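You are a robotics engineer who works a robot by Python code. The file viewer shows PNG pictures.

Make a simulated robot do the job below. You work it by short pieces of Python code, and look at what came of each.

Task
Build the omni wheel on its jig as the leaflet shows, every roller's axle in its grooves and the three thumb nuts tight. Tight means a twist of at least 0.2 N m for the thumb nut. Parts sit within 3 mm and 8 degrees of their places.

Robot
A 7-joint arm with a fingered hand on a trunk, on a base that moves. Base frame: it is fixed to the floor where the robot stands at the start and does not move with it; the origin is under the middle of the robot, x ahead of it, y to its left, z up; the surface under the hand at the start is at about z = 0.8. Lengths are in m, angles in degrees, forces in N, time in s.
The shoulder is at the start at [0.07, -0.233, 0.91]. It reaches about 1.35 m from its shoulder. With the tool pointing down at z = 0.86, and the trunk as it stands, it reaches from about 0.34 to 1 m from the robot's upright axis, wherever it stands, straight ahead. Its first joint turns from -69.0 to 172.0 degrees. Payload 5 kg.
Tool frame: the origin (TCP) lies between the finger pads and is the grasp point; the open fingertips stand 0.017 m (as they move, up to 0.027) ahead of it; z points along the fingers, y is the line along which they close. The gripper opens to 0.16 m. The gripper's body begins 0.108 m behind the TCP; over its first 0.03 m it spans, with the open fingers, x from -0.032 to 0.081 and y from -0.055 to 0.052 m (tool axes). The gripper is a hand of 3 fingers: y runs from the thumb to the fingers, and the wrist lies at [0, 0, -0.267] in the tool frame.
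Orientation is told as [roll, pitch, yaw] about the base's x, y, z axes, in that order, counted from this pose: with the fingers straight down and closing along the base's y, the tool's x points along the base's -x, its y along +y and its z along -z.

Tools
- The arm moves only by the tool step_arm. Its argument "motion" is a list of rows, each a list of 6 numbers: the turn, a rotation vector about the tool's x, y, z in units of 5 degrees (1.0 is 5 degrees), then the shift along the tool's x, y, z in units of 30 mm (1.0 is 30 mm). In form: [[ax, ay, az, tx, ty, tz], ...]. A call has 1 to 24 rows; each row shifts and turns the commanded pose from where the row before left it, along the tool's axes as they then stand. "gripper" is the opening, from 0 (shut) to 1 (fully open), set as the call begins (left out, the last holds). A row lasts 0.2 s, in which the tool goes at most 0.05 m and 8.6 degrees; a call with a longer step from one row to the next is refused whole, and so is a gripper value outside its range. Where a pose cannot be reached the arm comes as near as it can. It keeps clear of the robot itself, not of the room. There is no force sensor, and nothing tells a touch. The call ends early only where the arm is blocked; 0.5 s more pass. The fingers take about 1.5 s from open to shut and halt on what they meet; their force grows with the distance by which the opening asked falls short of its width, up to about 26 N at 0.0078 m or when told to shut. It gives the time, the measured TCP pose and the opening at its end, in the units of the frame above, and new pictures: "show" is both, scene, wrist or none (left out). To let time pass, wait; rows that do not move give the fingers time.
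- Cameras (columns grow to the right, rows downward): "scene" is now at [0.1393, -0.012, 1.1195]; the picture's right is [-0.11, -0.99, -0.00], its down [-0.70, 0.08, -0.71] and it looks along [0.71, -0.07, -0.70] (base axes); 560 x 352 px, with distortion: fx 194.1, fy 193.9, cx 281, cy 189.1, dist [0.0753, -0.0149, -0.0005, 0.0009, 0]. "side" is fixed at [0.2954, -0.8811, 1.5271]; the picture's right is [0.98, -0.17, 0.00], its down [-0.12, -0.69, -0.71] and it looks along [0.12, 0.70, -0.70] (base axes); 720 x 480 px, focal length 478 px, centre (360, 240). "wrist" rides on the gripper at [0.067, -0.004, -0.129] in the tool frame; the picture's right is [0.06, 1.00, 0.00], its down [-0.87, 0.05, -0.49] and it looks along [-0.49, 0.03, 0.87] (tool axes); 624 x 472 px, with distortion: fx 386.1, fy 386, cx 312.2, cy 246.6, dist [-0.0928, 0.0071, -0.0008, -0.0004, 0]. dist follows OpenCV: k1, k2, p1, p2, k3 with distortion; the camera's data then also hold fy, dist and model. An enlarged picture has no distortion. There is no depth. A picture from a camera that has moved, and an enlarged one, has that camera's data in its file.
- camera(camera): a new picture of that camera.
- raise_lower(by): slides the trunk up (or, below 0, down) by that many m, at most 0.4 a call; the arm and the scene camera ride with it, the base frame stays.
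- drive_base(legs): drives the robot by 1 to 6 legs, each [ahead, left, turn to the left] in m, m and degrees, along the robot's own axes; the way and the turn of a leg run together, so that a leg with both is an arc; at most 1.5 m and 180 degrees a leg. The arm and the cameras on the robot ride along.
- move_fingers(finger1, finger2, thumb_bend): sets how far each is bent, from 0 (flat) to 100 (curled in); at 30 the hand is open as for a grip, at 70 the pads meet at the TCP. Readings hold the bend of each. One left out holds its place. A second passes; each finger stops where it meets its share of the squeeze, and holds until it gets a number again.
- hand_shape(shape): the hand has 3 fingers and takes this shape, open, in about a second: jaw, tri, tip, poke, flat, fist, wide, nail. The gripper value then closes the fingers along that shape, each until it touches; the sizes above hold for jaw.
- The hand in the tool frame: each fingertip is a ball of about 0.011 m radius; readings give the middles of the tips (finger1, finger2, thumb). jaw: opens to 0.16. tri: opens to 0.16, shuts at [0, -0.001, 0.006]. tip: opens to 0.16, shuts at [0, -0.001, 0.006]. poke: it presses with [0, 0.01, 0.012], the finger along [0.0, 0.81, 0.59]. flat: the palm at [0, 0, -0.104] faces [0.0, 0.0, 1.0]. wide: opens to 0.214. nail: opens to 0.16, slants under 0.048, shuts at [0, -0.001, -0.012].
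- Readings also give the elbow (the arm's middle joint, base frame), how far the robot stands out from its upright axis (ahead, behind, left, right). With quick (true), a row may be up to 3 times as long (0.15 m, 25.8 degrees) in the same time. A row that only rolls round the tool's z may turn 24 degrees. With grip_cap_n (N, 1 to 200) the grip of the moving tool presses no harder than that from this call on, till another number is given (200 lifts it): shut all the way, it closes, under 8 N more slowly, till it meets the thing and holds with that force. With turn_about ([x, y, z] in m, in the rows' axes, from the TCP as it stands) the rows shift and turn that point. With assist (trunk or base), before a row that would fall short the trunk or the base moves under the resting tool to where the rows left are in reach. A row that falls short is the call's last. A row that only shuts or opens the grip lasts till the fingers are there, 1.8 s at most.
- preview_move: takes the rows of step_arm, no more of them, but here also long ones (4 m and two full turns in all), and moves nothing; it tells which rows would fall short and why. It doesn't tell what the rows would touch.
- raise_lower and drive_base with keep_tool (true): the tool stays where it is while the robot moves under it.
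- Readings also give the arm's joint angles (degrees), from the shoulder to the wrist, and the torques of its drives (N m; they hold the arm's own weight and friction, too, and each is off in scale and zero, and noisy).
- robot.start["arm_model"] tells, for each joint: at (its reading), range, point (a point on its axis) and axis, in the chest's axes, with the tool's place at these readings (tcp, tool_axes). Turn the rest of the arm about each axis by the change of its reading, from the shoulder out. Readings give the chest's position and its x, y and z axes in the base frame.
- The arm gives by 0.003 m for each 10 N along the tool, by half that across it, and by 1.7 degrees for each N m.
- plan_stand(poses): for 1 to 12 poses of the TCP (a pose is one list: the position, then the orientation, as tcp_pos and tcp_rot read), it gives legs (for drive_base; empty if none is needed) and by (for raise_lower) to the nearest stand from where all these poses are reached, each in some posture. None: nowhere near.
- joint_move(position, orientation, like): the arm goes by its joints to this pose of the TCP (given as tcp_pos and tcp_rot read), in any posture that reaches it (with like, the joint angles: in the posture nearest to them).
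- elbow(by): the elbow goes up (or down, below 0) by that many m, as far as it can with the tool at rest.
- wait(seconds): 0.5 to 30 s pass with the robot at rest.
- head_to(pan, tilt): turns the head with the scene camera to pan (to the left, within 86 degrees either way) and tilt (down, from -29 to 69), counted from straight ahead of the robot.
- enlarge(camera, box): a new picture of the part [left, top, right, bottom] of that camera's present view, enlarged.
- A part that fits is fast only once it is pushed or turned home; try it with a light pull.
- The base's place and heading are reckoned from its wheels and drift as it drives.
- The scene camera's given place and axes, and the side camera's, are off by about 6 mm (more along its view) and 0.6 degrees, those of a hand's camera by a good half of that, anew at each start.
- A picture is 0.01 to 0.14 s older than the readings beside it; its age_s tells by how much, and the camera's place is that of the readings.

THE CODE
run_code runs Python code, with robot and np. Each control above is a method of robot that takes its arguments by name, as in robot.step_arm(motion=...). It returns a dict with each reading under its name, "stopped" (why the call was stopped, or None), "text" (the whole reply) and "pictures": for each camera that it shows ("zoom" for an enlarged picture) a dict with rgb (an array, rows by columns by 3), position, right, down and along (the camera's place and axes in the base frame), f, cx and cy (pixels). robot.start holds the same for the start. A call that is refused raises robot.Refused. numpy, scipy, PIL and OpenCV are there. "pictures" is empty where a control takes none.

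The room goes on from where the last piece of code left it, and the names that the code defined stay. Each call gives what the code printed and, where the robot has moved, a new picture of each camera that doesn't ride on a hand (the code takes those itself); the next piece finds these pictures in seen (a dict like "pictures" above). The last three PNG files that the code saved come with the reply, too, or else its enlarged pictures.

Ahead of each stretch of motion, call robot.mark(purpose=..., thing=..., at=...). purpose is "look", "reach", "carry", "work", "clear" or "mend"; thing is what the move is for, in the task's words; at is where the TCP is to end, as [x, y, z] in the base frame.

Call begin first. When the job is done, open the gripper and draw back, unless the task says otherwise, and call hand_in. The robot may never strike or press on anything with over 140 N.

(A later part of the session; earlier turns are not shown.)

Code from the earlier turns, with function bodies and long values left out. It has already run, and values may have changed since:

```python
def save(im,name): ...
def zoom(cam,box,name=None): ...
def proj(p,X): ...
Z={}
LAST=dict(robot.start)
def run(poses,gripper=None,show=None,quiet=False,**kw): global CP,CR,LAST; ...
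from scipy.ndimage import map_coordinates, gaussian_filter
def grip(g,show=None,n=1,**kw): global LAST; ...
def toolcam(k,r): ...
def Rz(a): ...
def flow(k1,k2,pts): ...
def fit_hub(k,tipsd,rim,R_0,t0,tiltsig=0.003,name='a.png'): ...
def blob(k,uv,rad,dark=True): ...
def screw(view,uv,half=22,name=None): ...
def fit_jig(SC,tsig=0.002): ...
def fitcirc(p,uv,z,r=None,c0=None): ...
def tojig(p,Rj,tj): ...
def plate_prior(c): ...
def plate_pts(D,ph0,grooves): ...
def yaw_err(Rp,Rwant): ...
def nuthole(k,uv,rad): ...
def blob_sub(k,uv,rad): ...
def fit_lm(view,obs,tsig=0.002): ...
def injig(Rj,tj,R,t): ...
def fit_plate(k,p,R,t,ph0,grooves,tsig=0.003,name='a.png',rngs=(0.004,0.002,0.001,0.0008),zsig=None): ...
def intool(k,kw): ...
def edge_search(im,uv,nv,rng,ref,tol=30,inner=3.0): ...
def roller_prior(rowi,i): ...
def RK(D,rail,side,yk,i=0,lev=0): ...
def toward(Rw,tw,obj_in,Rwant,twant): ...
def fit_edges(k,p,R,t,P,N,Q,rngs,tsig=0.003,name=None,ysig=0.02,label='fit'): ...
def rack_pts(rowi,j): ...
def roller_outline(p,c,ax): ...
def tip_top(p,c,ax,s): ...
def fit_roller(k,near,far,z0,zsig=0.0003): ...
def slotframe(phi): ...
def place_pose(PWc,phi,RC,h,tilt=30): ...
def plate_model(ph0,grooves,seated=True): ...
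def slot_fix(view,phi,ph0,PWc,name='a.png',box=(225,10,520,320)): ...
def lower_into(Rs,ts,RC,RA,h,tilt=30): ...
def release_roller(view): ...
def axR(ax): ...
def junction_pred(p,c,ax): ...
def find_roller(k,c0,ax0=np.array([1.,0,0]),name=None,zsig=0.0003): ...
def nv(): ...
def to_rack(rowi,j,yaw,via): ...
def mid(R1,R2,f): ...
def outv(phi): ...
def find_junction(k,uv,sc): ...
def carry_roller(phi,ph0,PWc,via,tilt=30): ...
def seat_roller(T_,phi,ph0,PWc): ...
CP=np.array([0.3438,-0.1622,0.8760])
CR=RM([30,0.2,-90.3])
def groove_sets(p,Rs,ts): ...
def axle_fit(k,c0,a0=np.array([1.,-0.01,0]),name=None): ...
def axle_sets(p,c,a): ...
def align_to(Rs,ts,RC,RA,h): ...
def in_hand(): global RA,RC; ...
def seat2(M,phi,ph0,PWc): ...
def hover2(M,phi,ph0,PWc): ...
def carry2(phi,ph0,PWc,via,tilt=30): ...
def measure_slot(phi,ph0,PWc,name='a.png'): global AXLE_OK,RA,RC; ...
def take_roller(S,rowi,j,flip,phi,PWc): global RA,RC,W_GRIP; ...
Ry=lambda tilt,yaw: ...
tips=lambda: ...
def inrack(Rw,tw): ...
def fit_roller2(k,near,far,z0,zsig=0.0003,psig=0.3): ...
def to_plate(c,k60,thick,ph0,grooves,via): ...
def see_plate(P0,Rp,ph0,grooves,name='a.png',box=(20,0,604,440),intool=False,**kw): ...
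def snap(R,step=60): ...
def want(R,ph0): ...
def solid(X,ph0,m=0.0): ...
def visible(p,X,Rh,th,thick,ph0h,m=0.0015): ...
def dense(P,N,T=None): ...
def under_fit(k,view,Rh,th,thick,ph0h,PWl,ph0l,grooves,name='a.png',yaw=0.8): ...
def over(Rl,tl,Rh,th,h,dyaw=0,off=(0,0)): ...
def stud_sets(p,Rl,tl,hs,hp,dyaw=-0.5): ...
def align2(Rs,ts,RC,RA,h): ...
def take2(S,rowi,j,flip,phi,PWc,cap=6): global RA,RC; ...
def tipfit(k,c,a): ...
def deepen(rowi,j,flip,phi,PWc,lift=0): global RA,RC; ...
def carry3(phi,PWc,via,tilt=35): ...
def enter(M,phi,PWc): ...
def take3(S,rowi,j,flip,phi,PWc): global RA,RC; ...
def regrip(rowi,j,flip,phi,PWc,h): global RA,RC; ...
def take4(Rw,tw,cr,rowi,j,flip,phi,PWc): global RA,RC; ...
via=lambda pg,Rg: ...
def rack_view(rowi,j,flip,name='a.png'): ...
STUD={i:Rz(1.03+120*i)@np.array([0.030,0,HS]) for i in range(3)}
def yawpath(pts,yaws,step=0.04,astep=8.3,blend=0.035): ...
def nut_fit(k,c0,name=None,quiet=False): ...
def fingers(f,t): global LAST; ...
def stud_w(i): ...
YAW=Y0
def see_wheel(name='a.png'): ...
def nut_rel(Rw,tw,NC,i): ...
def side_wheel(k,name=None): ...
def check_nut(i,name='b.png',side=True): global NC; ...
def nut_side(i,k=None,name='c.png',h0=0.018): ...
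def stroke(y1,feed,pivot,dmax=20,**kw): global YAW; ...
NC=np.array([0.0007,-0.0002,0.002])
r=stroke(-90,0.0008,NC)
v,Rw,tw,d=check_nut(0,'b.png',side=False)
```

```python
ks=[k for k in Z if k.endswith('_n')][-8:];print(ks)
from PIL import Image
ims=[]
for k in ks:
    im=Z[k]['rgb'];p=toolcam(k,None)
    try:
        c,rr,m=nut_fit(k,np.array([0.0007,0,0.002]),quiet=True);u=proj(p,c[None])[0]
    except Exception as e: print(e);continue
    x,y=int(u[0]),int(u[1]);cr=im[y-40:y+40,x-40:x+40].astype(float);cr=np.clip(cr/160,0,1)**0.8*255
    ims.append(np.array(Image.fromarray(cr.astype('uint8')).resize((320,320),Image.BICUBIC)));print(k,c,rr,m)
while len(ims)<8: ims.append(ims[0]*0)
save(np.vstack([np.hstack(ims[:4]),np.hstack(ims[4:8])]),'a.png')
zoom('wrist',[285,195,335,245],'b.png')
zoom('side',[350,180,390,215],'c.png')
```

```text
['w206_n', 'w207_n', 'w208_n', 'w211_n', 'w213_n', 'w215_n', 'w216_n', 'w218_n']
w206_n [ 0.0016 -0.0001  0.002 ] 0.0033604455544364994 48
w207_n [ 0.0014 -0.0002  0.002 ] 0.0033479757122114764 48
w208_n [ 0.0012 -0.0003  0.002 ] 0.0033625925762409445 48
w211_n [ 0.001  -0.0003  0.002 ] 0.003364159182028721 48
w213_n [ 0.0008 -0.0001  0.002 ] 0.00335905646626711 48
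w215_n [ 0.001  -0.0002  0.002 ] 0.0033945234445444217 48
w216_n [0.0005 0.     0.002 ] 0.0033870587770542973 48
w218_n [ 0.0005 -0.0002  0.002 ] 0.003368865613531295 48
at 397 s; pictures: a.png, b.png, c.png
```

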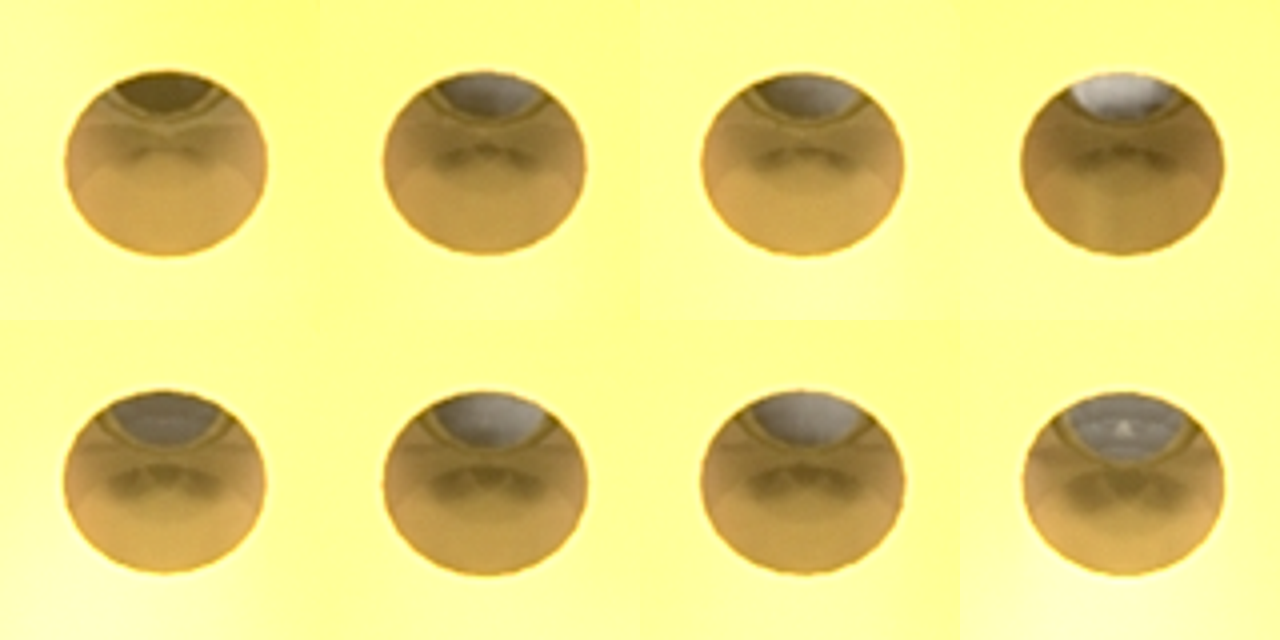

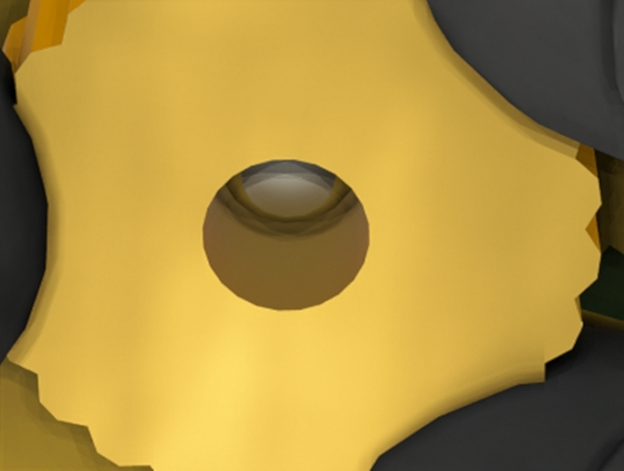

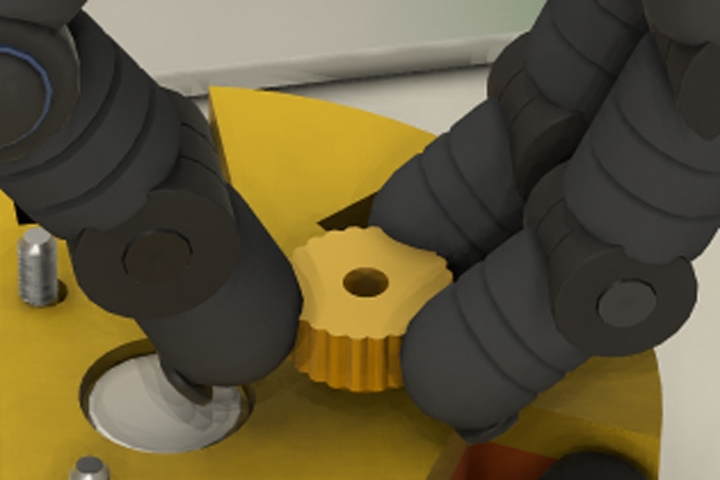

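```python
zoom('side',[505,125,615,225],'c.png')
def tipgap(k,name=None):
    """how far the stud's tip has come up in the nut's hole: the near edge of the tip, in mm from the hole's far rim"""
    im=Z[k]['rgb'];p=toolcam(k,None);c,rr,m=nut_fit(k,np.array([0.0007,0,0.003]),quiet=True);u=proj(p,c[None])[0]
    x,y=int(u[0]),int(u[1]);cr=im[y-40:y+40,x-40:x+40].astype(float);cr=np.clip(cr/160,0,1)**0.8*255
    return np.array(Image.fromarray(cr.astype('uint8')).resize((320,320),Image.BICUBIC))
robot.mark(purpose='work',thing='first thumb nut',at=[0.448,-0.162,0.902])
grip(0.18)
stroke(238,-0.0015,NC,dmax=23)
v,Rw,tw,n=see_wheel(None)
Z[v+'_n']=zoom('wrist',[230,160,390,320]);c2,rh,m=nut_fit(v+'_n',np.r_[NC[:2],tw[2]-0.0173],'b.png')
print('stud in tool',tw+Rw@STUD[0],'plate',tw[2])
zoom('side',[310,170,400,260],'a.png')
```

```text
t 398.3 stop None tcp [0.4482, -0.1615, 0.9047] [0.0, 0.2, -89.6] | cmd [ 0.4484 -0.1625  0.9027] [  0.   0. -90.] w 0.0294 bend [63.0, 63.0, 63.0]
  tips [[0.0147, 0.0246, 0.006], [-0.0152, 0.0258, 0.0061], [0.0001, -0.0268, 0.0045]] q [83.1, 37.2, -104.9, 108.9, -73.4, -11.6, 160.4] tq [46.09, 0.76, 21.22, 2.81, -0.03, -0.27, -0.15] chest z 1.4591 elbow [0.3127, -0.5464, 1.3938]
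t 402.1 stop None tcp [0.4466, -0.1626, 0.907] [-0.2, 0.1, -121.5] | cmd [ 0.4481 -0.1625  0.9042] [   0.    0. -122.] w 0.028 bend [63.0, 63.0, 63.0]
  tips [[0.0147, 0.0246, 0.006], [-0.0141, 0.0249, 0.0076], [0.0001, -0.0268, 0.0045]] q [102.5, 27.4, -134.9, 110.8, -49.6, -2.4, -160.5] tq [47.89, -3.34, 17.78, -0.4, -0.06, -0.43, -0.06] chest z 1.4626 elbow [0.3526, -0.4716, 1.547]
wheel n 93 inl 86 mad 0.32 t [-0.0156 -0.0245  0.0223] rot [-0.08 -0.   -1.  ]
wheel world [ 0.417  -0.1624  0.8835] [-0.0761 -0.0048 -1.2009]
nut [-0.0001  0.0007  0.005 ] hole r 0.00338 inl 48 contrast 264
stud in tool [0.     0.001  0.0119] plate 0.022302923335465664
at 402 s; pictures: scene, side, c.png, b.png, a.png
```

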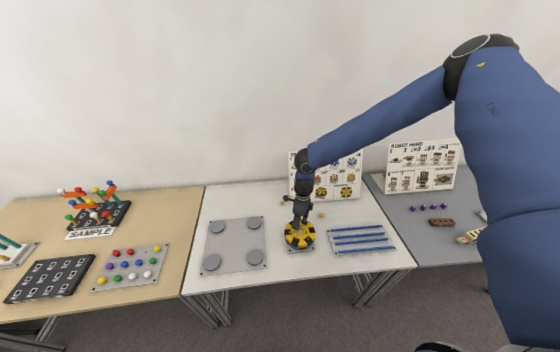

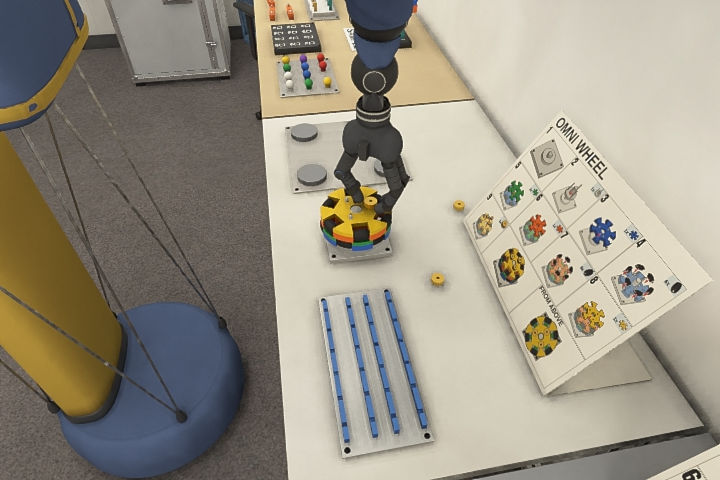

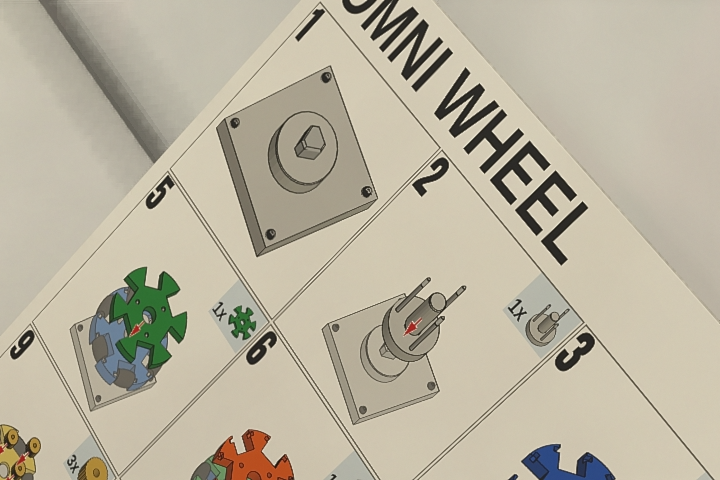

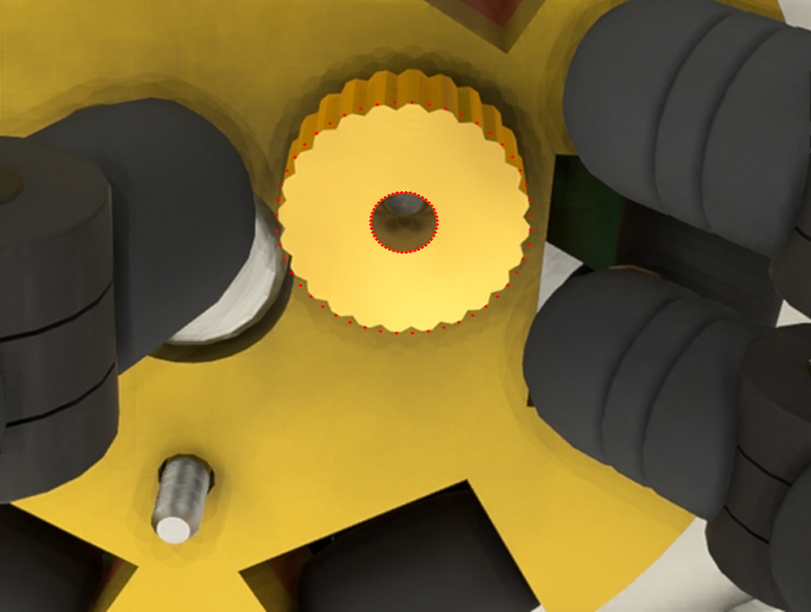

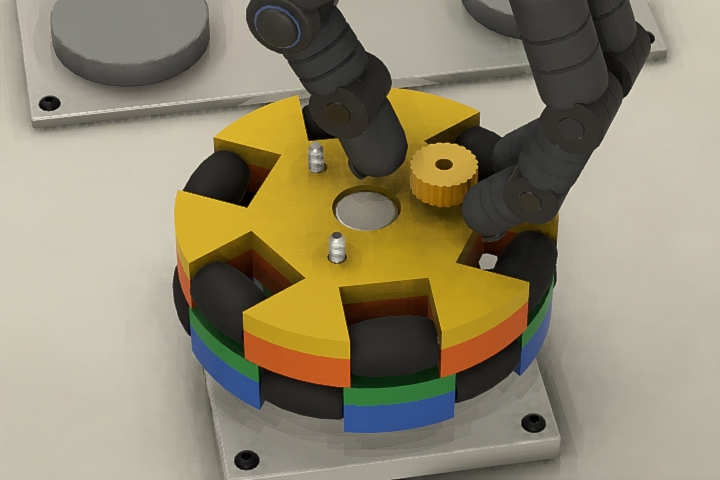

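```python
def regrip(i,htop,plate=0.0204,cap=10,seen_=None):
    global NC
    v,Rw,tw,n=seen_ or see_wheel(None)
    s=tw+Rw@STUD[i];pz=(tw+Rw@np.r_[STUD[i][:2],0])[2];print('stud in tool',s,'plate',round(pz,4))
    dx=s[0]-0.0004;dz=pz-plate
    p=CP+CR@np.array([dx,0,dz]);run([(p,CR)],gripper=0,grip_cap_n=cap,quiet=True)
    grip(0)
    NC=np.array([0.0005,s[1],plate-htop])
    v,Rw,tw,n=see_wheel(None);pz=(tw+Rw@np.r_[STUD[i][:2],0])[2]
    Z[v+'_n']=zoom('wrist',[230,160,390,320]);c2,rh,m=nut_fit(v+'_n',np.r_[NC[:2],pz-htop])
    if m>30: NC=c2
    print('plate',round(pz,4),'stud',tw+Rw@STUD[i]);return v+'_n'
def after(i,htop):
    v,Rw,tw,n=see_wheel(None);pz=(tw+Rw@np.r_[STUD[i][:2],0])[2]
    Z[v+'_n']=zoom('wrist',[230,160,390,320]);c2,rh,m=nut_fit(v+'_n',np.r_[NC[:2],pz-htop],'b.png')
    print('plate',round(pz,4),'stud',tw+Rw@STUD[i]);zoom('side',[310,170,400,260],'a.png');return v+'_n'
k0=regrip(0,0.0173,seen_=(v,Rw,tw,n))
r=stroke(-90,0.0012,NC)
k1=after(0,0.0164);nut_side(0,name=None)
save(np.hstack([tipgap(k) for k in ['w218_n',k0,k1]]),'c.png')
```

```text
stud in tool [0.     0.001  0.0119] plate 0.0222
t 403.4 stop None tcp [0.446, -0.1626, 0.9048] [-0.3, 0.0, -121.7] | cmd [ 0.4479 -0.1629  0.9024] [   0.    0. -122.] w 0.013 bend [67.0, 68.0, 66.0]
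  tips [[0.0157, 0.0167, 0.0063], [-0.0151, 0.0135, 0.0076], [0.0003, -0.0215, 0.0056]] q [101.5, 28.5, -133.0, 110.8, -51.5, -2.9, -160.8] tq [49.31, -2.29, 19.2, -1.53, 0.04, -1.19, -0.1] chest z 1.4585 elbow [0.3532, -0.4791, 1.5361]
wheel n 91 inl 85 mad 0.35 t [-0.0153 -0.0234  0.0208] rot [-0.07 -0.07 -1.01]
wheel world [ 0.4187 -0.1614  0.8839] [-0.0729 -0.067  -1.2075]
nut [0.0005 0.0017 0.0033] hole r 0.00337 inl 48 contrast 251
plate 0.0206 stud [0.0005 0.0021 0.0103]
t 407.4 stop None tcp [0.446, -0.1633, 0.9029] [0.0, 0.0, -89.8] | cmd [ 0.4479 -0.1638  0.9012] [  0.   0. -90.] w 0.0126 bend [68.0, 68.0, 66.0]
  tips [[0.0148, 0.0166, 0.0059], [-0.0143, 0.0144, 0.006], [0.0002, -0.0199, 0.0052]] q [83.0, 37.1, -105.1, 108.9, -73.5, -11.7, 160.7] tq [46.39, 3.01, 21.96, 4.05, 0.54, -0.8, -0.23] chest z 1.4595 elbow [0.3145, -0.5451, 1.3933]
wheel n 107 inl 106 mad 0.27 t [ 0.0007 -0.0277  0.0196] rot [-0.07 -0.01 -1.44]
wheel world [ 0.4189 -0.1604  0.8845] [-0.0692 -0.0094 -1.6441]
nut [0.0004 0.0021 0.0031] hole r 0.00338 inl 48 contrast 247
plate 0.0195 stud [0.0003 0.0023 0.0092]
side: nut top 0.0157 dx -0.0003 contrast 175
at 407 s; pictures: scene, side, b.png, a.png, c.png
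```

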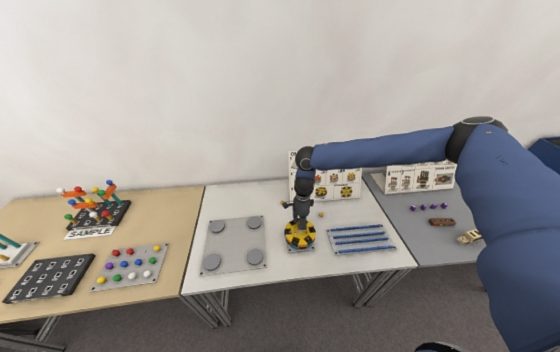

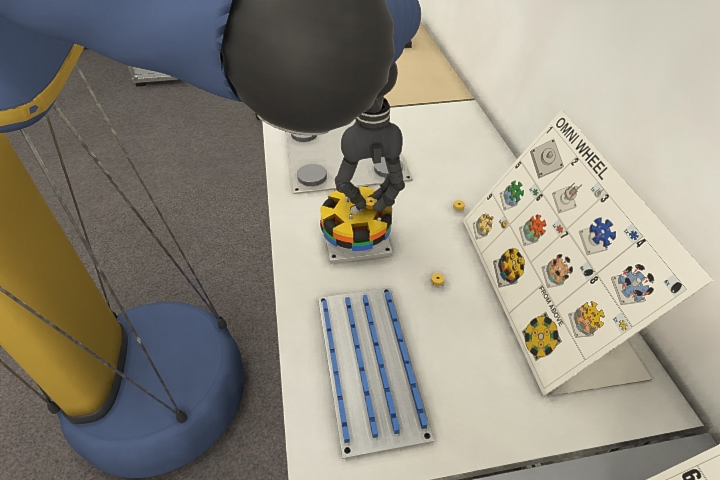

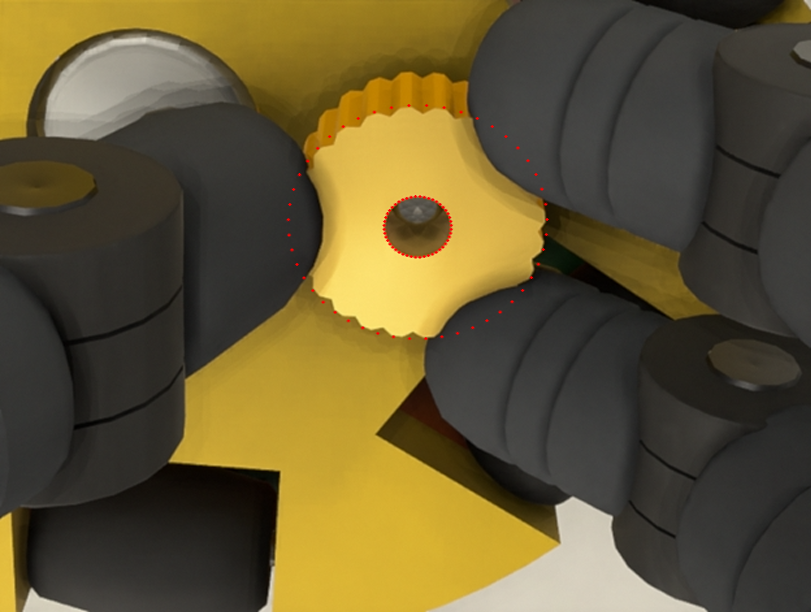

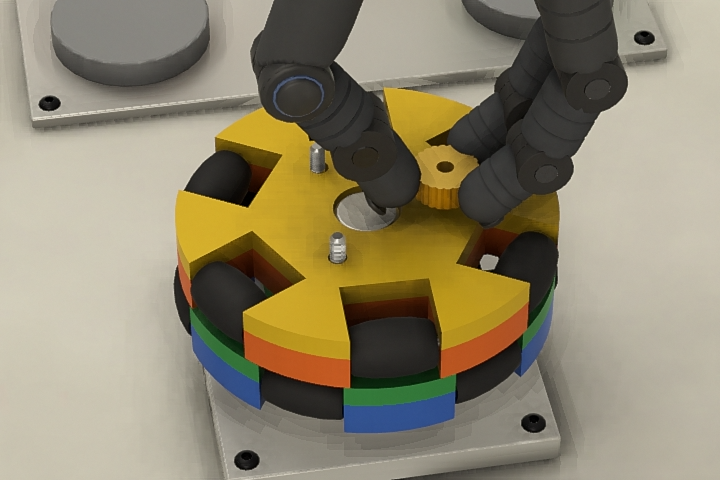

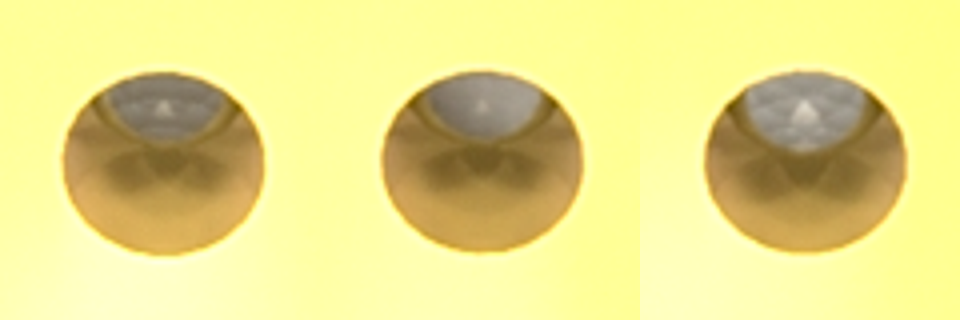

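```python
def rewind(y1,up=0.0006,dmax=23,opening=0.18):
    global YAW
    grip(opening)
    c=CP+CR@NC;N=max(2,int(np.ceil(abs(y1-YAW)/dmax+0.9)));w=np.ones(N);w[0]=0.55;w[-1]=0.55;f=np.cumsum(w)/w.sum();ps=[]
    for x in f:
        R=Rz((y1-YAW)*x)@CR;pv=NC+(np.array([0.0005,0,NC[2]])-NC)*min(1,2*x);ps.append((c+[0,0,up*min(1,4*x)]-R@pv,R))
    r=run(ps,quick=True);YAW=y1;return r
rewind(238)
k0=regrip(0,0.0164,plate=0.0203)
r=stroke(-90,0.0009,NC)
k2=after(0,0.0155);nut_side(0,name=None)
save(np.hstack([tipgap(k) for k in [k1,k0,k2]]),'c.png')
```

```text
t 408.5 stop None tcp [0.4462, -0.1631, 0.9025] [0.0, 0.2, -89.6] | cmd [ 0.4479 -0.1638  0.9012] [  0.   0. -90.] w 0.0291 bend [63.0, 63.0, 63.0]
  tips [[0.0151, 0.0251, 0.0063], [-0.0149, 0.0246, 0.0058], [-0.0002, -0.0267, 0.0046]] q [83.0, 37.2, -105.1, 108.9, -73.4, -11.8, 160.4] tq [46.71, 0.57, 21.61, 4.83, -0.09, -0.3, -0.13] chest z 1.4595 elbow [0.3134, -0.545, 1.3933]
t 412.2 stop None tcp [0.4488, -0.1623, 0.9033] [-0.3, 0.2, -121.9] | cmd [ 0.4493 -0.1638  0.9018] [   0.    0. -122.] w 0.0291 bend [63.0, 63.0, 63.0]
  tips [[0.0151, 0.0251, 0.0063], [-0.0149, 0.0246, 0.0058], [-0.0002, -0.0267, 0.0046]] q [102.4, 27.5, -135.1, 110.6, -49.4, -2.6, -160.5] tq [49.84, -2.01, 18.55, 0.9, -0.16, -0.56, -0.16] chest z 1.4624 elbow [0.3505, -0.4685, 1.5448]
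wheel n 96 inl 89 mad 0.35 t [-0.0154 -0.0261  0.0196] rot [-0.13  0.02 -1.42]
wheel world [ 0.4174 -0.1617  0.8827] [-0.1292  0.0174 -1.616 ]
stud in tool [ 0.0002 -0.0005  0.0093] plate 0.0196
t 414.2 stop None tcp [0.4495, -0.1636, 0.9049] [-0.1, 0.2, -122.1] | cmd [ 0.4492 -0.164   0.9025] [   0.    0. -122.] w 0.0158 bend [68.0, 69.0, 64.0]
  tips [[0.0145, 0.0149, 0.0062], [-0.0156, 0.0138, 0.0065], [0.0004, -0.0225, 0.0048]] q [101.5, 28.6, -133.2, 110.7, -51.3, -3.0, -160.8] tq [49.46, -2.88, 17.7, 0.78, 0.24, -0.31, 0.18] chest z 1.4599 elbow [0.3483, -0.479, 1.5352]
wheel n 90 inl 82 mad 0.35 t [-0.0156 -0.0259  0.02  ] rot [-0.1  -0.03 -1.4 ]
wheel world [ 0.4175 -0.1618  0.8829] [-0.0997 -0.0288 -1.5971]
nut [ 0.0001 -0.0006  0.0035] hole r 0.00337 inl 48 contrast 260
plate 0.0199 stud [ 0.0001 -0.0004  0.0096]
t 418.4 stop None tcp [0.4488, -0.1626, 0.9021] [0.1, 0.1, -90.1] | cmd [ 0.4494 -0.1636  0.9016] [  0.   0. -90.] w 0.0134 bend [69.0, 69.0, 65.0]
  tips [[0.0151, 0.0125, 0.0054], [-0.0145, 0.0121, 0.0057], [-0.0002, -0.0217, 0.0056]] q [82.6, 37.2, -104.8, 108.5, -73.4, -11.8, 160.4] tq [46.15, 1.23, 20.58, 5.15, 0.59, -0.91, -0.15] chest z 1.4601 elbow [0.313, -0.544, 1.3914]
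wheel n 107 inl 106 mad 0.29 t [ 0.     -0.03    0.0192] rot [-0.13 -0.05 -1.62]
wheel world [ 0.4179 -0.1625  0.8838] [-0.1317 -0.0478 -1.8226]
nut [-0.0001 -0.0002  0.0037] hole r 0.00338 inl 48 contrast 268
plate 0.0192 stud [-0.0003 -0.      0.0089]
side: nut top 0.01455 dx -0.0002 contrast 169
at 418 s; pictures: scene, side, b.png, a.png, c.png
```

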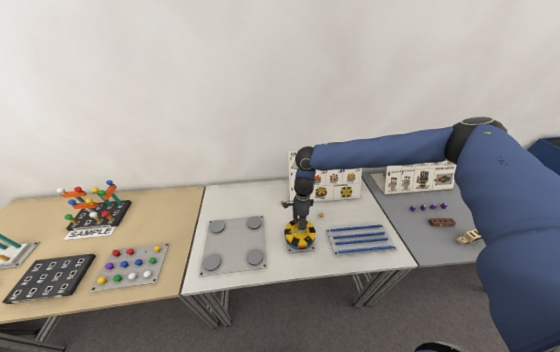

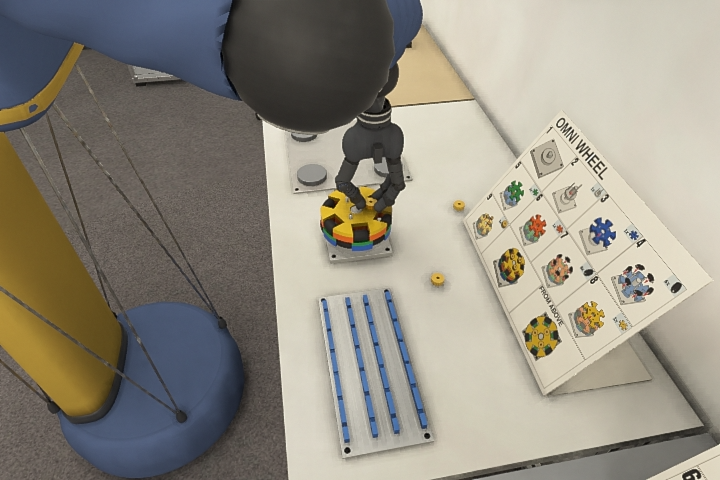

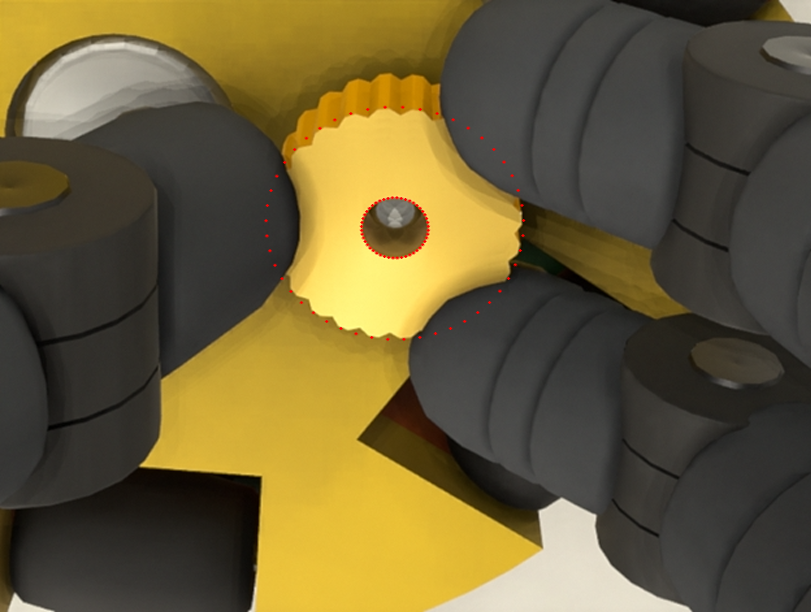

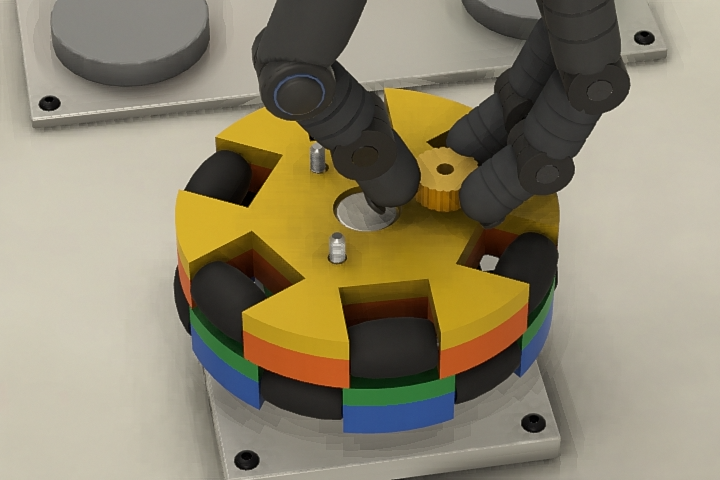

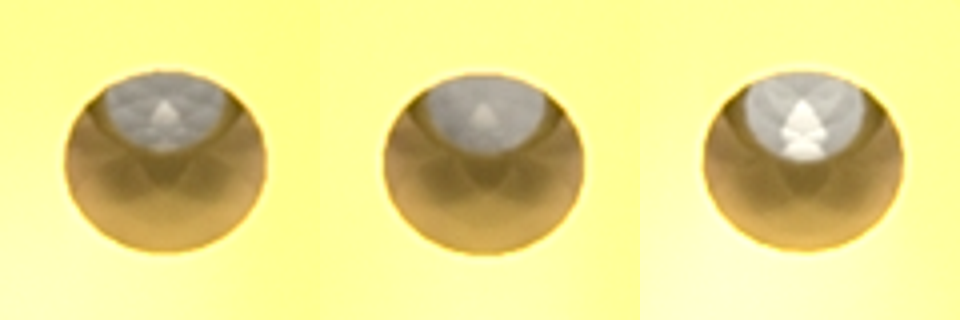

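```python
def knurl(k,c=None,htool=0.0035,plot=None):
    """phase of the knurl in the tool frame (degrees) and the number of teeth"""
    p=toolcam(k,None);c,rr,m=nut_fit(k,np.array([0.0003,0,htool]),quiet=True)
    im=gaussian_filter(Z[k]['rgb'].astype(float),(0.6,0.6,0));g=im[...,1]+im[...,2]
    an=np.radians(np.arange(0,360,0.5));D=np.c_[np.cos(an),np.sin(an),0*an]
    prof=np.mean([map_coordinates(g,proj(p,c+D*r_).T[::-1],order=1) for r_ in np.arange(0.0123,0.0130,0.0001)],0)
    inner=map_coordinates(g,proj(p,c+D*0.0117).T[::-1],order=1);red=map_coordinates(im[...,0],proj(p,c+D*0.0135).T[::-1],order=1)
    ok=(inner>0.8*np.percentile(inner,80))&(red>110)
    s=(prof-gaussian_filter(prof,15,mode='wrap'))*ok
    am={n:np.sum(s*np.exp(1j*n*an)) for n in range(16,33)}
    n=max(am,key=lambda n:abs(am[n]));a=am[24]
    return n,round(np.degrees(np.angle(a))/24,2),round(abs(a)/ok.sum(),1),int(ok.sum())
for k in ['w216_n','w218_n',k1,k0,k2]: print(k,knurl(k))
r=robot.camera(camera='wrist');print(r.keys());print(r['text'])
```

```text
w216_n (24, np.float64(-5.54), np.float64(30.7), 263)
w218_n (24, np.float64(2.24), np.float64(31.7), 282)
w221_n (24, np.float64(6.09), np.float64(32.3), 276)
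w224_n (24, np.float64(3.86), np.float64(33.7), 307)
w225_n (24, np.float64(6.7), np.float64(35.1), 276)
dict_keys(['stopped', 'text', 'taken', 'pictures'])
taken
at 418 s; pictures: none, as the robot has not moved
```

```python
def tq7(n=6):
    a=[LAST['joint torques'][-1]]+[robot.wait(seconds=0.5)['joint torques'][-1] for _ in range(n-1)]
    print('wrist torque',round(np.mean(a),3),'+-',round(np.std(a)/np.sqrt(n),3),a);return np.mean(a)
print(LAST.keys())
rewind(238)
k0=regrip(0,0.0155,plate=0.0198,cap=14)
```

```text
dict_keys(['stopped', 'text', 'time_s', 'tcp_pos', 'tcp_rot', 'grip_width', 'shape', 'bend', 'fingertips', 'joint angles', 'joint torques', 'elbow', "joints allow a turn about the tool's z of", 'trunk travel left (down, up)', 'robot x, y, heading', 'stands out', 'chest position', 'chest axes', 'head pan, tilt', 'pictures'])
t 419.6 stop None tcp [0.4489, -0.1623, 0.9018] [0.0, 0.3, -89.9] | cmd [ 0.4494 -0.1636  0.9016] [  0.   0. -90.] w 0.0295 bend [63.0, 63.0, 63.0]
  tips [[0.0151, 0.0254, 0.0055], [-0.0149, 0.025, 0.0059], [-0.0002, -0.0272, 0.0055]] q [82.6, 37.2, -104.8, 108.5, -73.3, -11.8, 160.3] tq [44.83, 2.22, 19.65, 4.19, 0.12, -0.3, 0.0] chest z 1.4601 elbow [0.313, -0.544, 1.3914]
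t 423.2 stop None tcp [0.4472, -0.1627, 0.9033] [-0.2, 0.2, -121.9] | cmd [ 0.4485 -0.1639  0.9022] [   0.    0. -122.] w 0.0293 bend [63.0, 63.0, 63.0]
  tips [[0.0151, 0.0254, 0.0055], [-0.0149, 0.025, 0.0059], [-0.0002, -0.0272, 0.0055]] q [102.6, 27.4, -135.3, 110.8, -49.3, -2.5, -160.3] tq [49.0, -4.12, 16.76, 0.18, 0.15, -0.15, -0.21] chest z 1.4603 elbow [0.3513, -0.4688, 1.546]
wheel n 95 inl 89 mad 0.37 t [-0.0147 -0.0252  0.0193] rot [-0.1   0.   -1.58]
wheel world [ 0.4184 -0.1633  0.8848] [-0.1009  0.0024 -1.7785]
stud in tool [0.0008 0.0004 0.0089] plate 0.0192
t 424.8 stop None tcp [0.4476, -0.1623, 0.9044] [-0.1, 0.0, -122.0] | cmd [ 0.4487 -0.1636  0.9028] [   0.    0. -122.] w 0.0151 bend [68.0, 68.0, 65.0]
  tips [[0.0148, 0.0164, 0.0059], [-0.0146, 0.0147, 0.0064], [-0.0004, -0.0226, 0.0051]] q [101.5, 28.5, -133.2, 110.8, -51.3, -3.1, -160.6] tq [48.7, -0.5, 16.82, 0.37, -0.21, -0.4, -0.26] chest z 1.4592 elbow [0.3466, -0.4772, 1.5361]
wheel n 89 inl 82 mad 0.35 t [-0.0158 -0.0245  0.0194] rot [-0.09 -0.02 -1.53]
wheel world [ 0.4172 -0.1629  0.8842] [-0.0873 -0.0203 -1.7346]
nut [-0.0001  0.0009  0.0039] hole r 0.00337 inl 48 contrast 259
plate 0.0194 stud [-0.0001  0.0011  0.0091]
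at 425 s; pictures: scene, side, 1186_zoom.png, 1190_zoom.png, 1191_zoom.png
```

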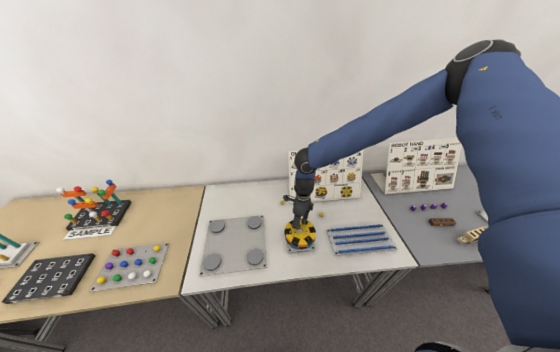

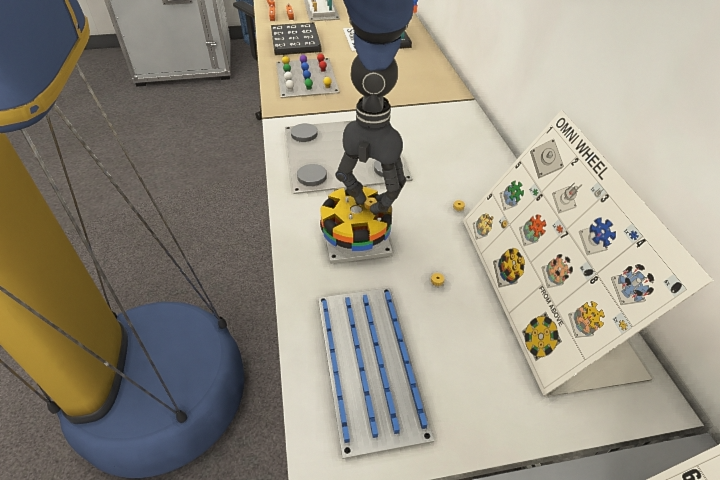

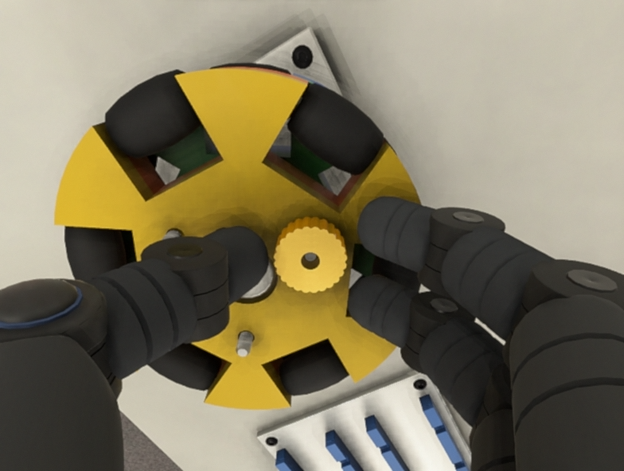

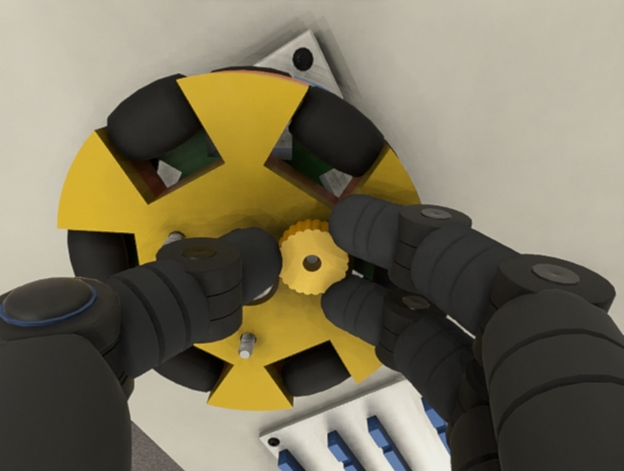

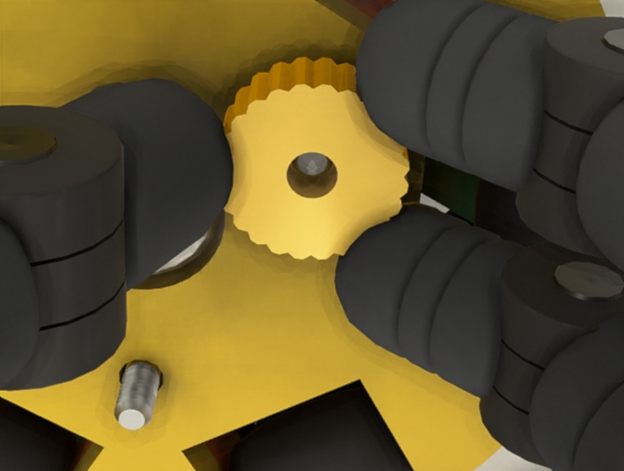

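```python
print(knurl(k0))
r=stroke(88,0.0002,NC,dmax=16)
t1=tq7(6)
k3=after(0,0.0151);print(knurl(k3))
save(np.hstack([tipgap(k) for k in [k2,k0,k3]]),'c.png')
```

```text
(24, np.float64(4.71), np.float64(31.1), 304)
t 427.5 stop None tcp [0.4488, -0.1631, 0.9041] [0.1, -0.5, 88.1] | cmd [ 0.4503 -0.1643  0.9026] [ 0.  0. 88.] w 0.0133 bend [68.0, 68.0, 65.0]
  tips [[0.0147, 0.0156, 0.0065], [-0.015, 0.0142, 0.0064], [0.0004, -0.0195, 0.0048]] q [88.2, 35.8, -113.2, 109.0, -67.1, -9.2, -16.4] tq [48.21, 1.63, 19.72, 2.92, -0.36, -0.37, -0.08] chest z 1.4641 elbow [0.323, -0.5331, 1.4315]
wrist torque 0.007 +- 0.025 [-0.08, -0.04, -0.04, 0.07, 0.05, 0.08]
wheel n 91 inl 88 mad 0.24 t [-0.0004  0.0311  0.0198] rot [ 0.01  0.01 -2.84]
wheel world [ 0.4187 -0.1604  0.8831] [ 0.0138  0.0112 -3.0356]
nut [-0.0004  0.0015  0.0046] hole r 0.00338 inl 46 contrast 162
plate 0.0197 stud [-0.0003  0.0011  0.0094]
(24, np.float64(-6.48), np.float64(26.6), 219)
at 430 s; pictures: scene, side, b.png, a.png, c.png
```

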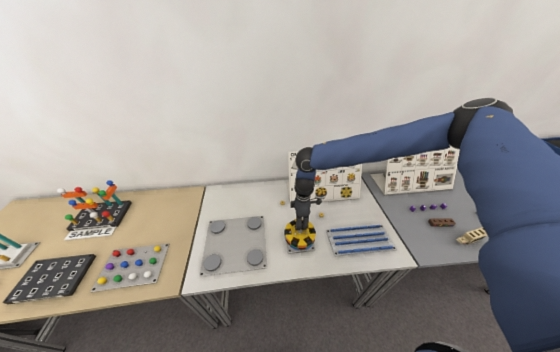

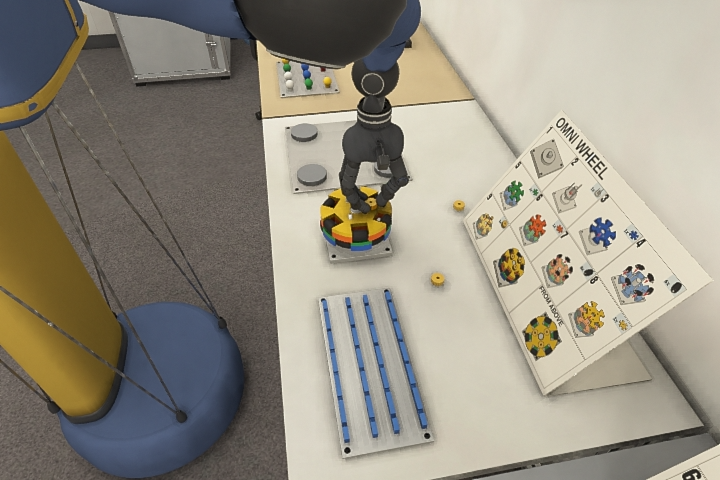

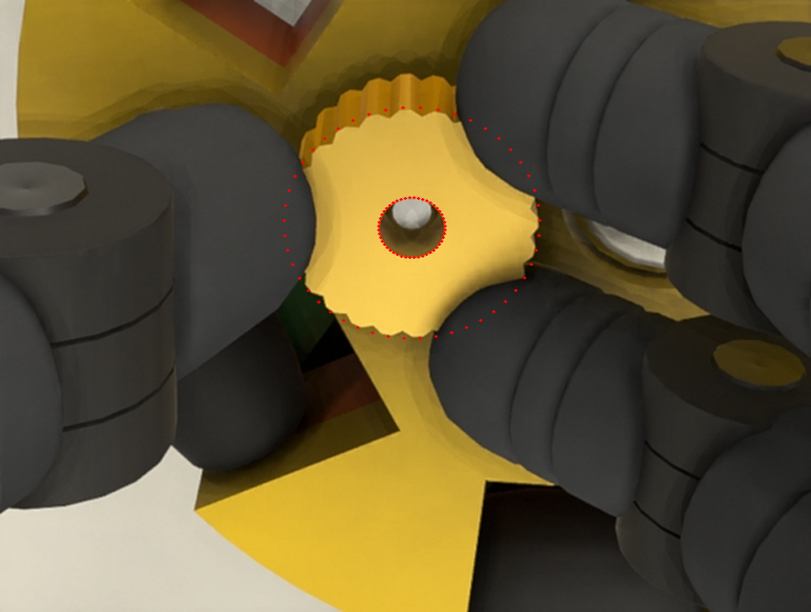

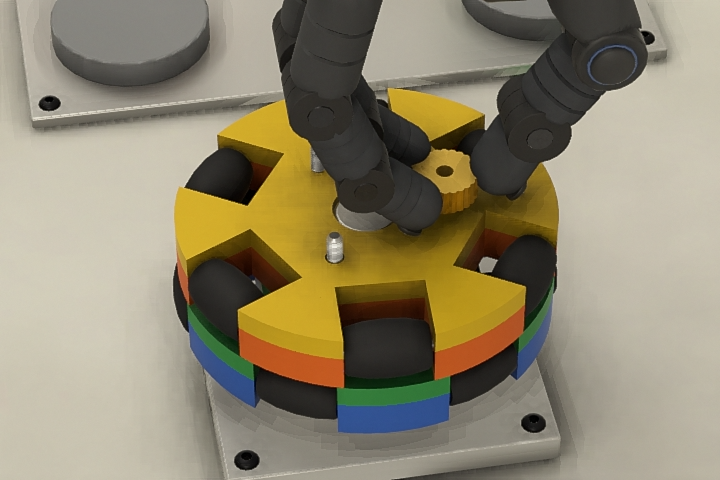

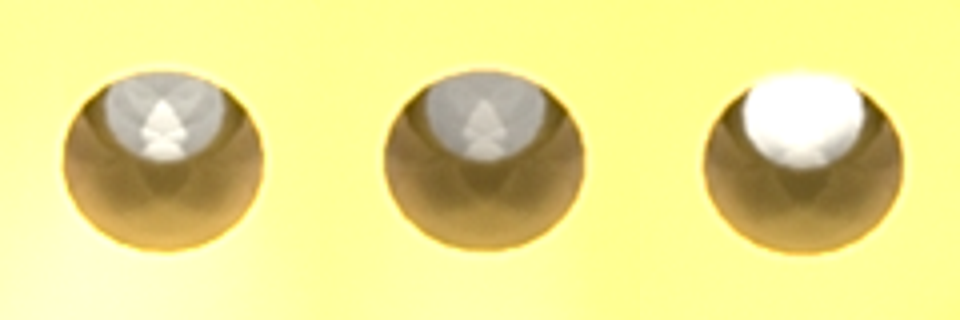

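```python
r=stroke(53,0.0001,NC,dmax=10)
t2=tq7(6)
k4=after(0,0.015);print(knurl(k4))
save(np.hstack([tipgap(k) for k in [k0,k3,k4]]),'c.png')
```

```text
t 431.5 stop None tcp [0.4487, -0.1636, 0.9042] [0.0, -0.2, 53.2] | cmd [ 0.45   -0.1647  0.9025] [ 0.  0. 53.] w 0.0134 bend [68.0, 68.0, 65.0]
  tips [[0.0147, 0.0156, 0.0065], [-0.015, 0.0142, 0.0064], [0.0004, -0.0195, 0.0048]] q [86.3, 36.4, -110.0, 109.1, -69.7, -10.4, 18.2] tq [48.84, -0.39, 22.82, 3.35, -0.04, -0.2, -0.02] chest z 1.4619 elbow [0.3187, -0.5405, 1.4179]
wrist torque 0.063 +- 0.023 [-0.02, 0.03, 0.17, 0.08, 0.06, 0.06]
wheel n 80 inl 80 mad 0.29 t [0.0166 0.026  0.0197] rot [ 0.01  0.   -2.94]
wheel world [ 0.4173 -0.1597  0.8828] [ 0.0133  0.0048 -3.1428]
nut [-0.0004  0.0016  0.0048] hole r 0.00337 inl 48 contrast 173
plate 0.0198 stud [-0.0005  0.0013  0.0095]
(24, np.float64(6.86), np.float64(16.0), 138)
at 434 s; pictures: scene, side, b.png, a.png, c.png
```

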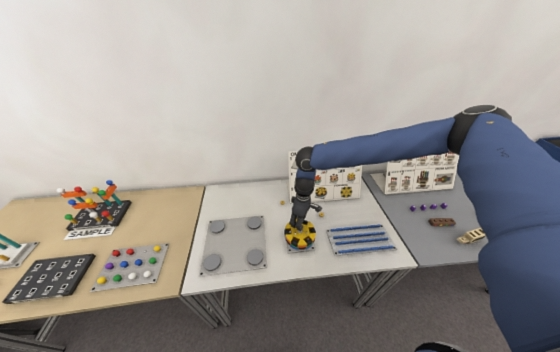

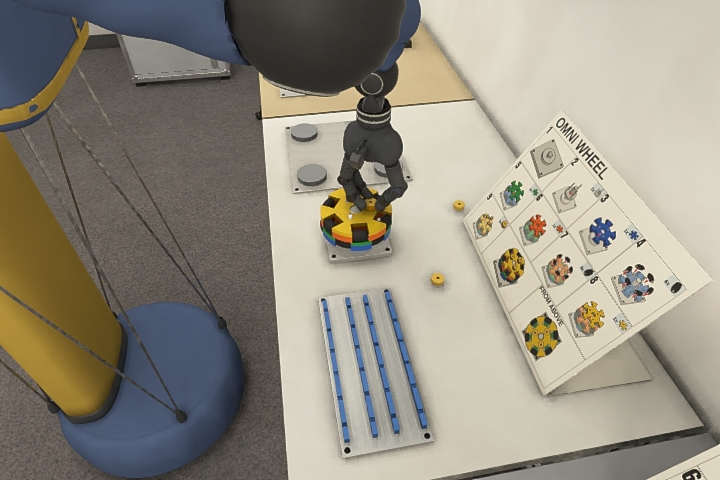

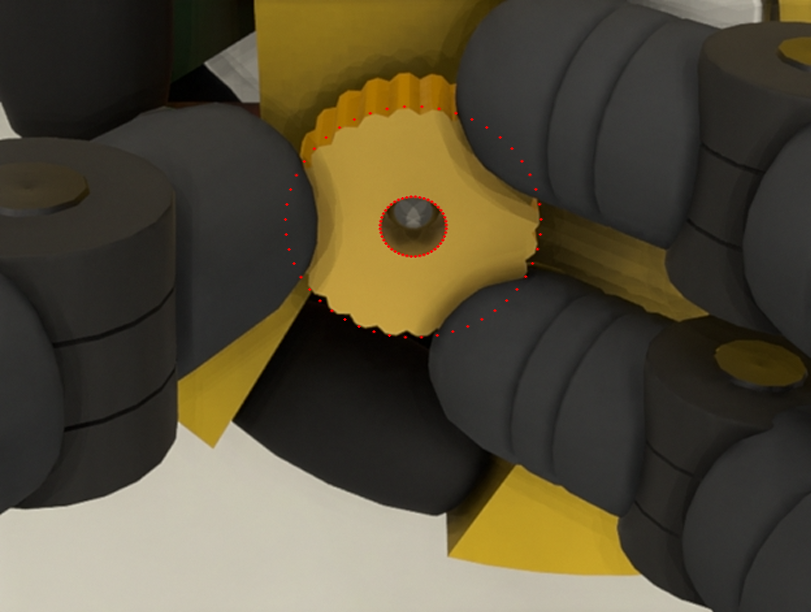

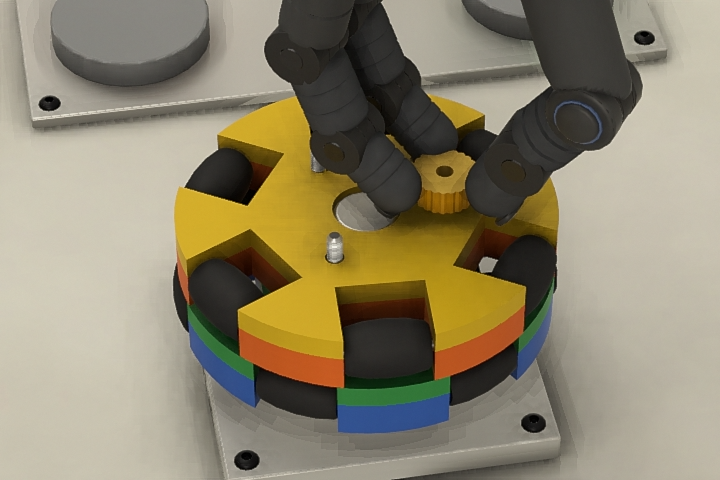

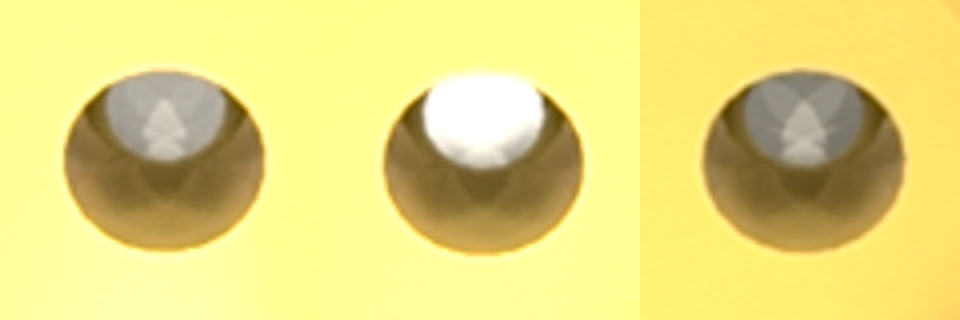

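```python
def knurl(k,htool=0.0047):
    p=toolcam(k,None);c,rr,m=nut_fit(k,np.array([0.0,0.0005,htool]),quiet=True)
    im=gaussian_filter(Z[k]['rgb'].astype(float),(0.6,0.6,0));g=im[...,1]+im[...,2]
    an=np.radians(np.arange(0,360,0.5));D=np.c_[np.cos(an),np.sin(an),0*an]
    prof=np.mean([map_coordinates(g,proj(p,c+D*r_).T[::-1],order=1) for r_ in np.arange(0.0123,0.0130,0.0001)],0)
    inner=map_coordinates(g,proj(p,c+D*0.0117).T[::-1],order=1);red=map_coordinates(im[...,0],proj(p,c+D*0.0117).T[::-1],order=1)
    from scipy.ndimage import minimum_filter1d
    ok=minimum_filter1d(((red>130)&(inner>0.75*np.percentile(inner,80))).astype(float),25,mode='wrap')
    s=(prof-gaussian_filter(prof,15,mode='wrap'))*ok;a=np.sum(s*np.exp(24j*an))
    return round(float(np.degrees(np.angle(a))/24),2),round(float(abs(a)/ok.sum()),1),int(ok.sum())
print([knurl(k) for k in (k0,k3,k4)])
r=stroke(46,0.0008,NC,dmax=4,gripper=0,grip_cap_n=26)
t3=tq7(6)
k5=after(0,0.015);print(knurl(k5))
```

```text
[(4.73, 33.2, 366), (-6.61, 31.6, 326), (6.95, 29.4, 263)]
t 435.1 stop None tcp [0.4499, -0.1638, 0.9026] [0.3, -0.1, 46.4] | cmd [ 0.45   -0.1648  0.9017] [ 0.  0. 46.] w 0.0135 bend [68.0, 69.0, 66.0]
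  tips [[0.0142, 0.0137, 0.0064], [-0.015, 0.0142, 0.0064], [-0.0004, -0.0198, 0.0034]] q [85.6, 36.7, -109.1, 108.9, -70.2, -10.4, 24.7] tq [46.68, 1.27, 20.92, 2.51, -0.21, -0.4, -0.1] chest z 1.4618 elbow [0.3167, -0.5427, 1.4126]
wrist torque 0.038 +- 0.031 [-0.1, 0.11, 0.08, 0.0, 0.12, 0.02]
wheel n 84 inl 84 mad 0.25 t [0.0193 0.0237 0.0197] rot [ 0.06 -0.08 -2.94]
wheel world [ 0.4179 -0.1611  0.8835] [ 0.057  -0.077  -3.1359]
nut [-0.0005  0.0017  0.0047] hole r 0.00337 inl 47 contrast 188
plate 0.0197 stud [-0.0006  0.0013  0.0094]
(5.1, 28.4, 233)
at 438 s; pictures: scene, side, b.png, a.png
```

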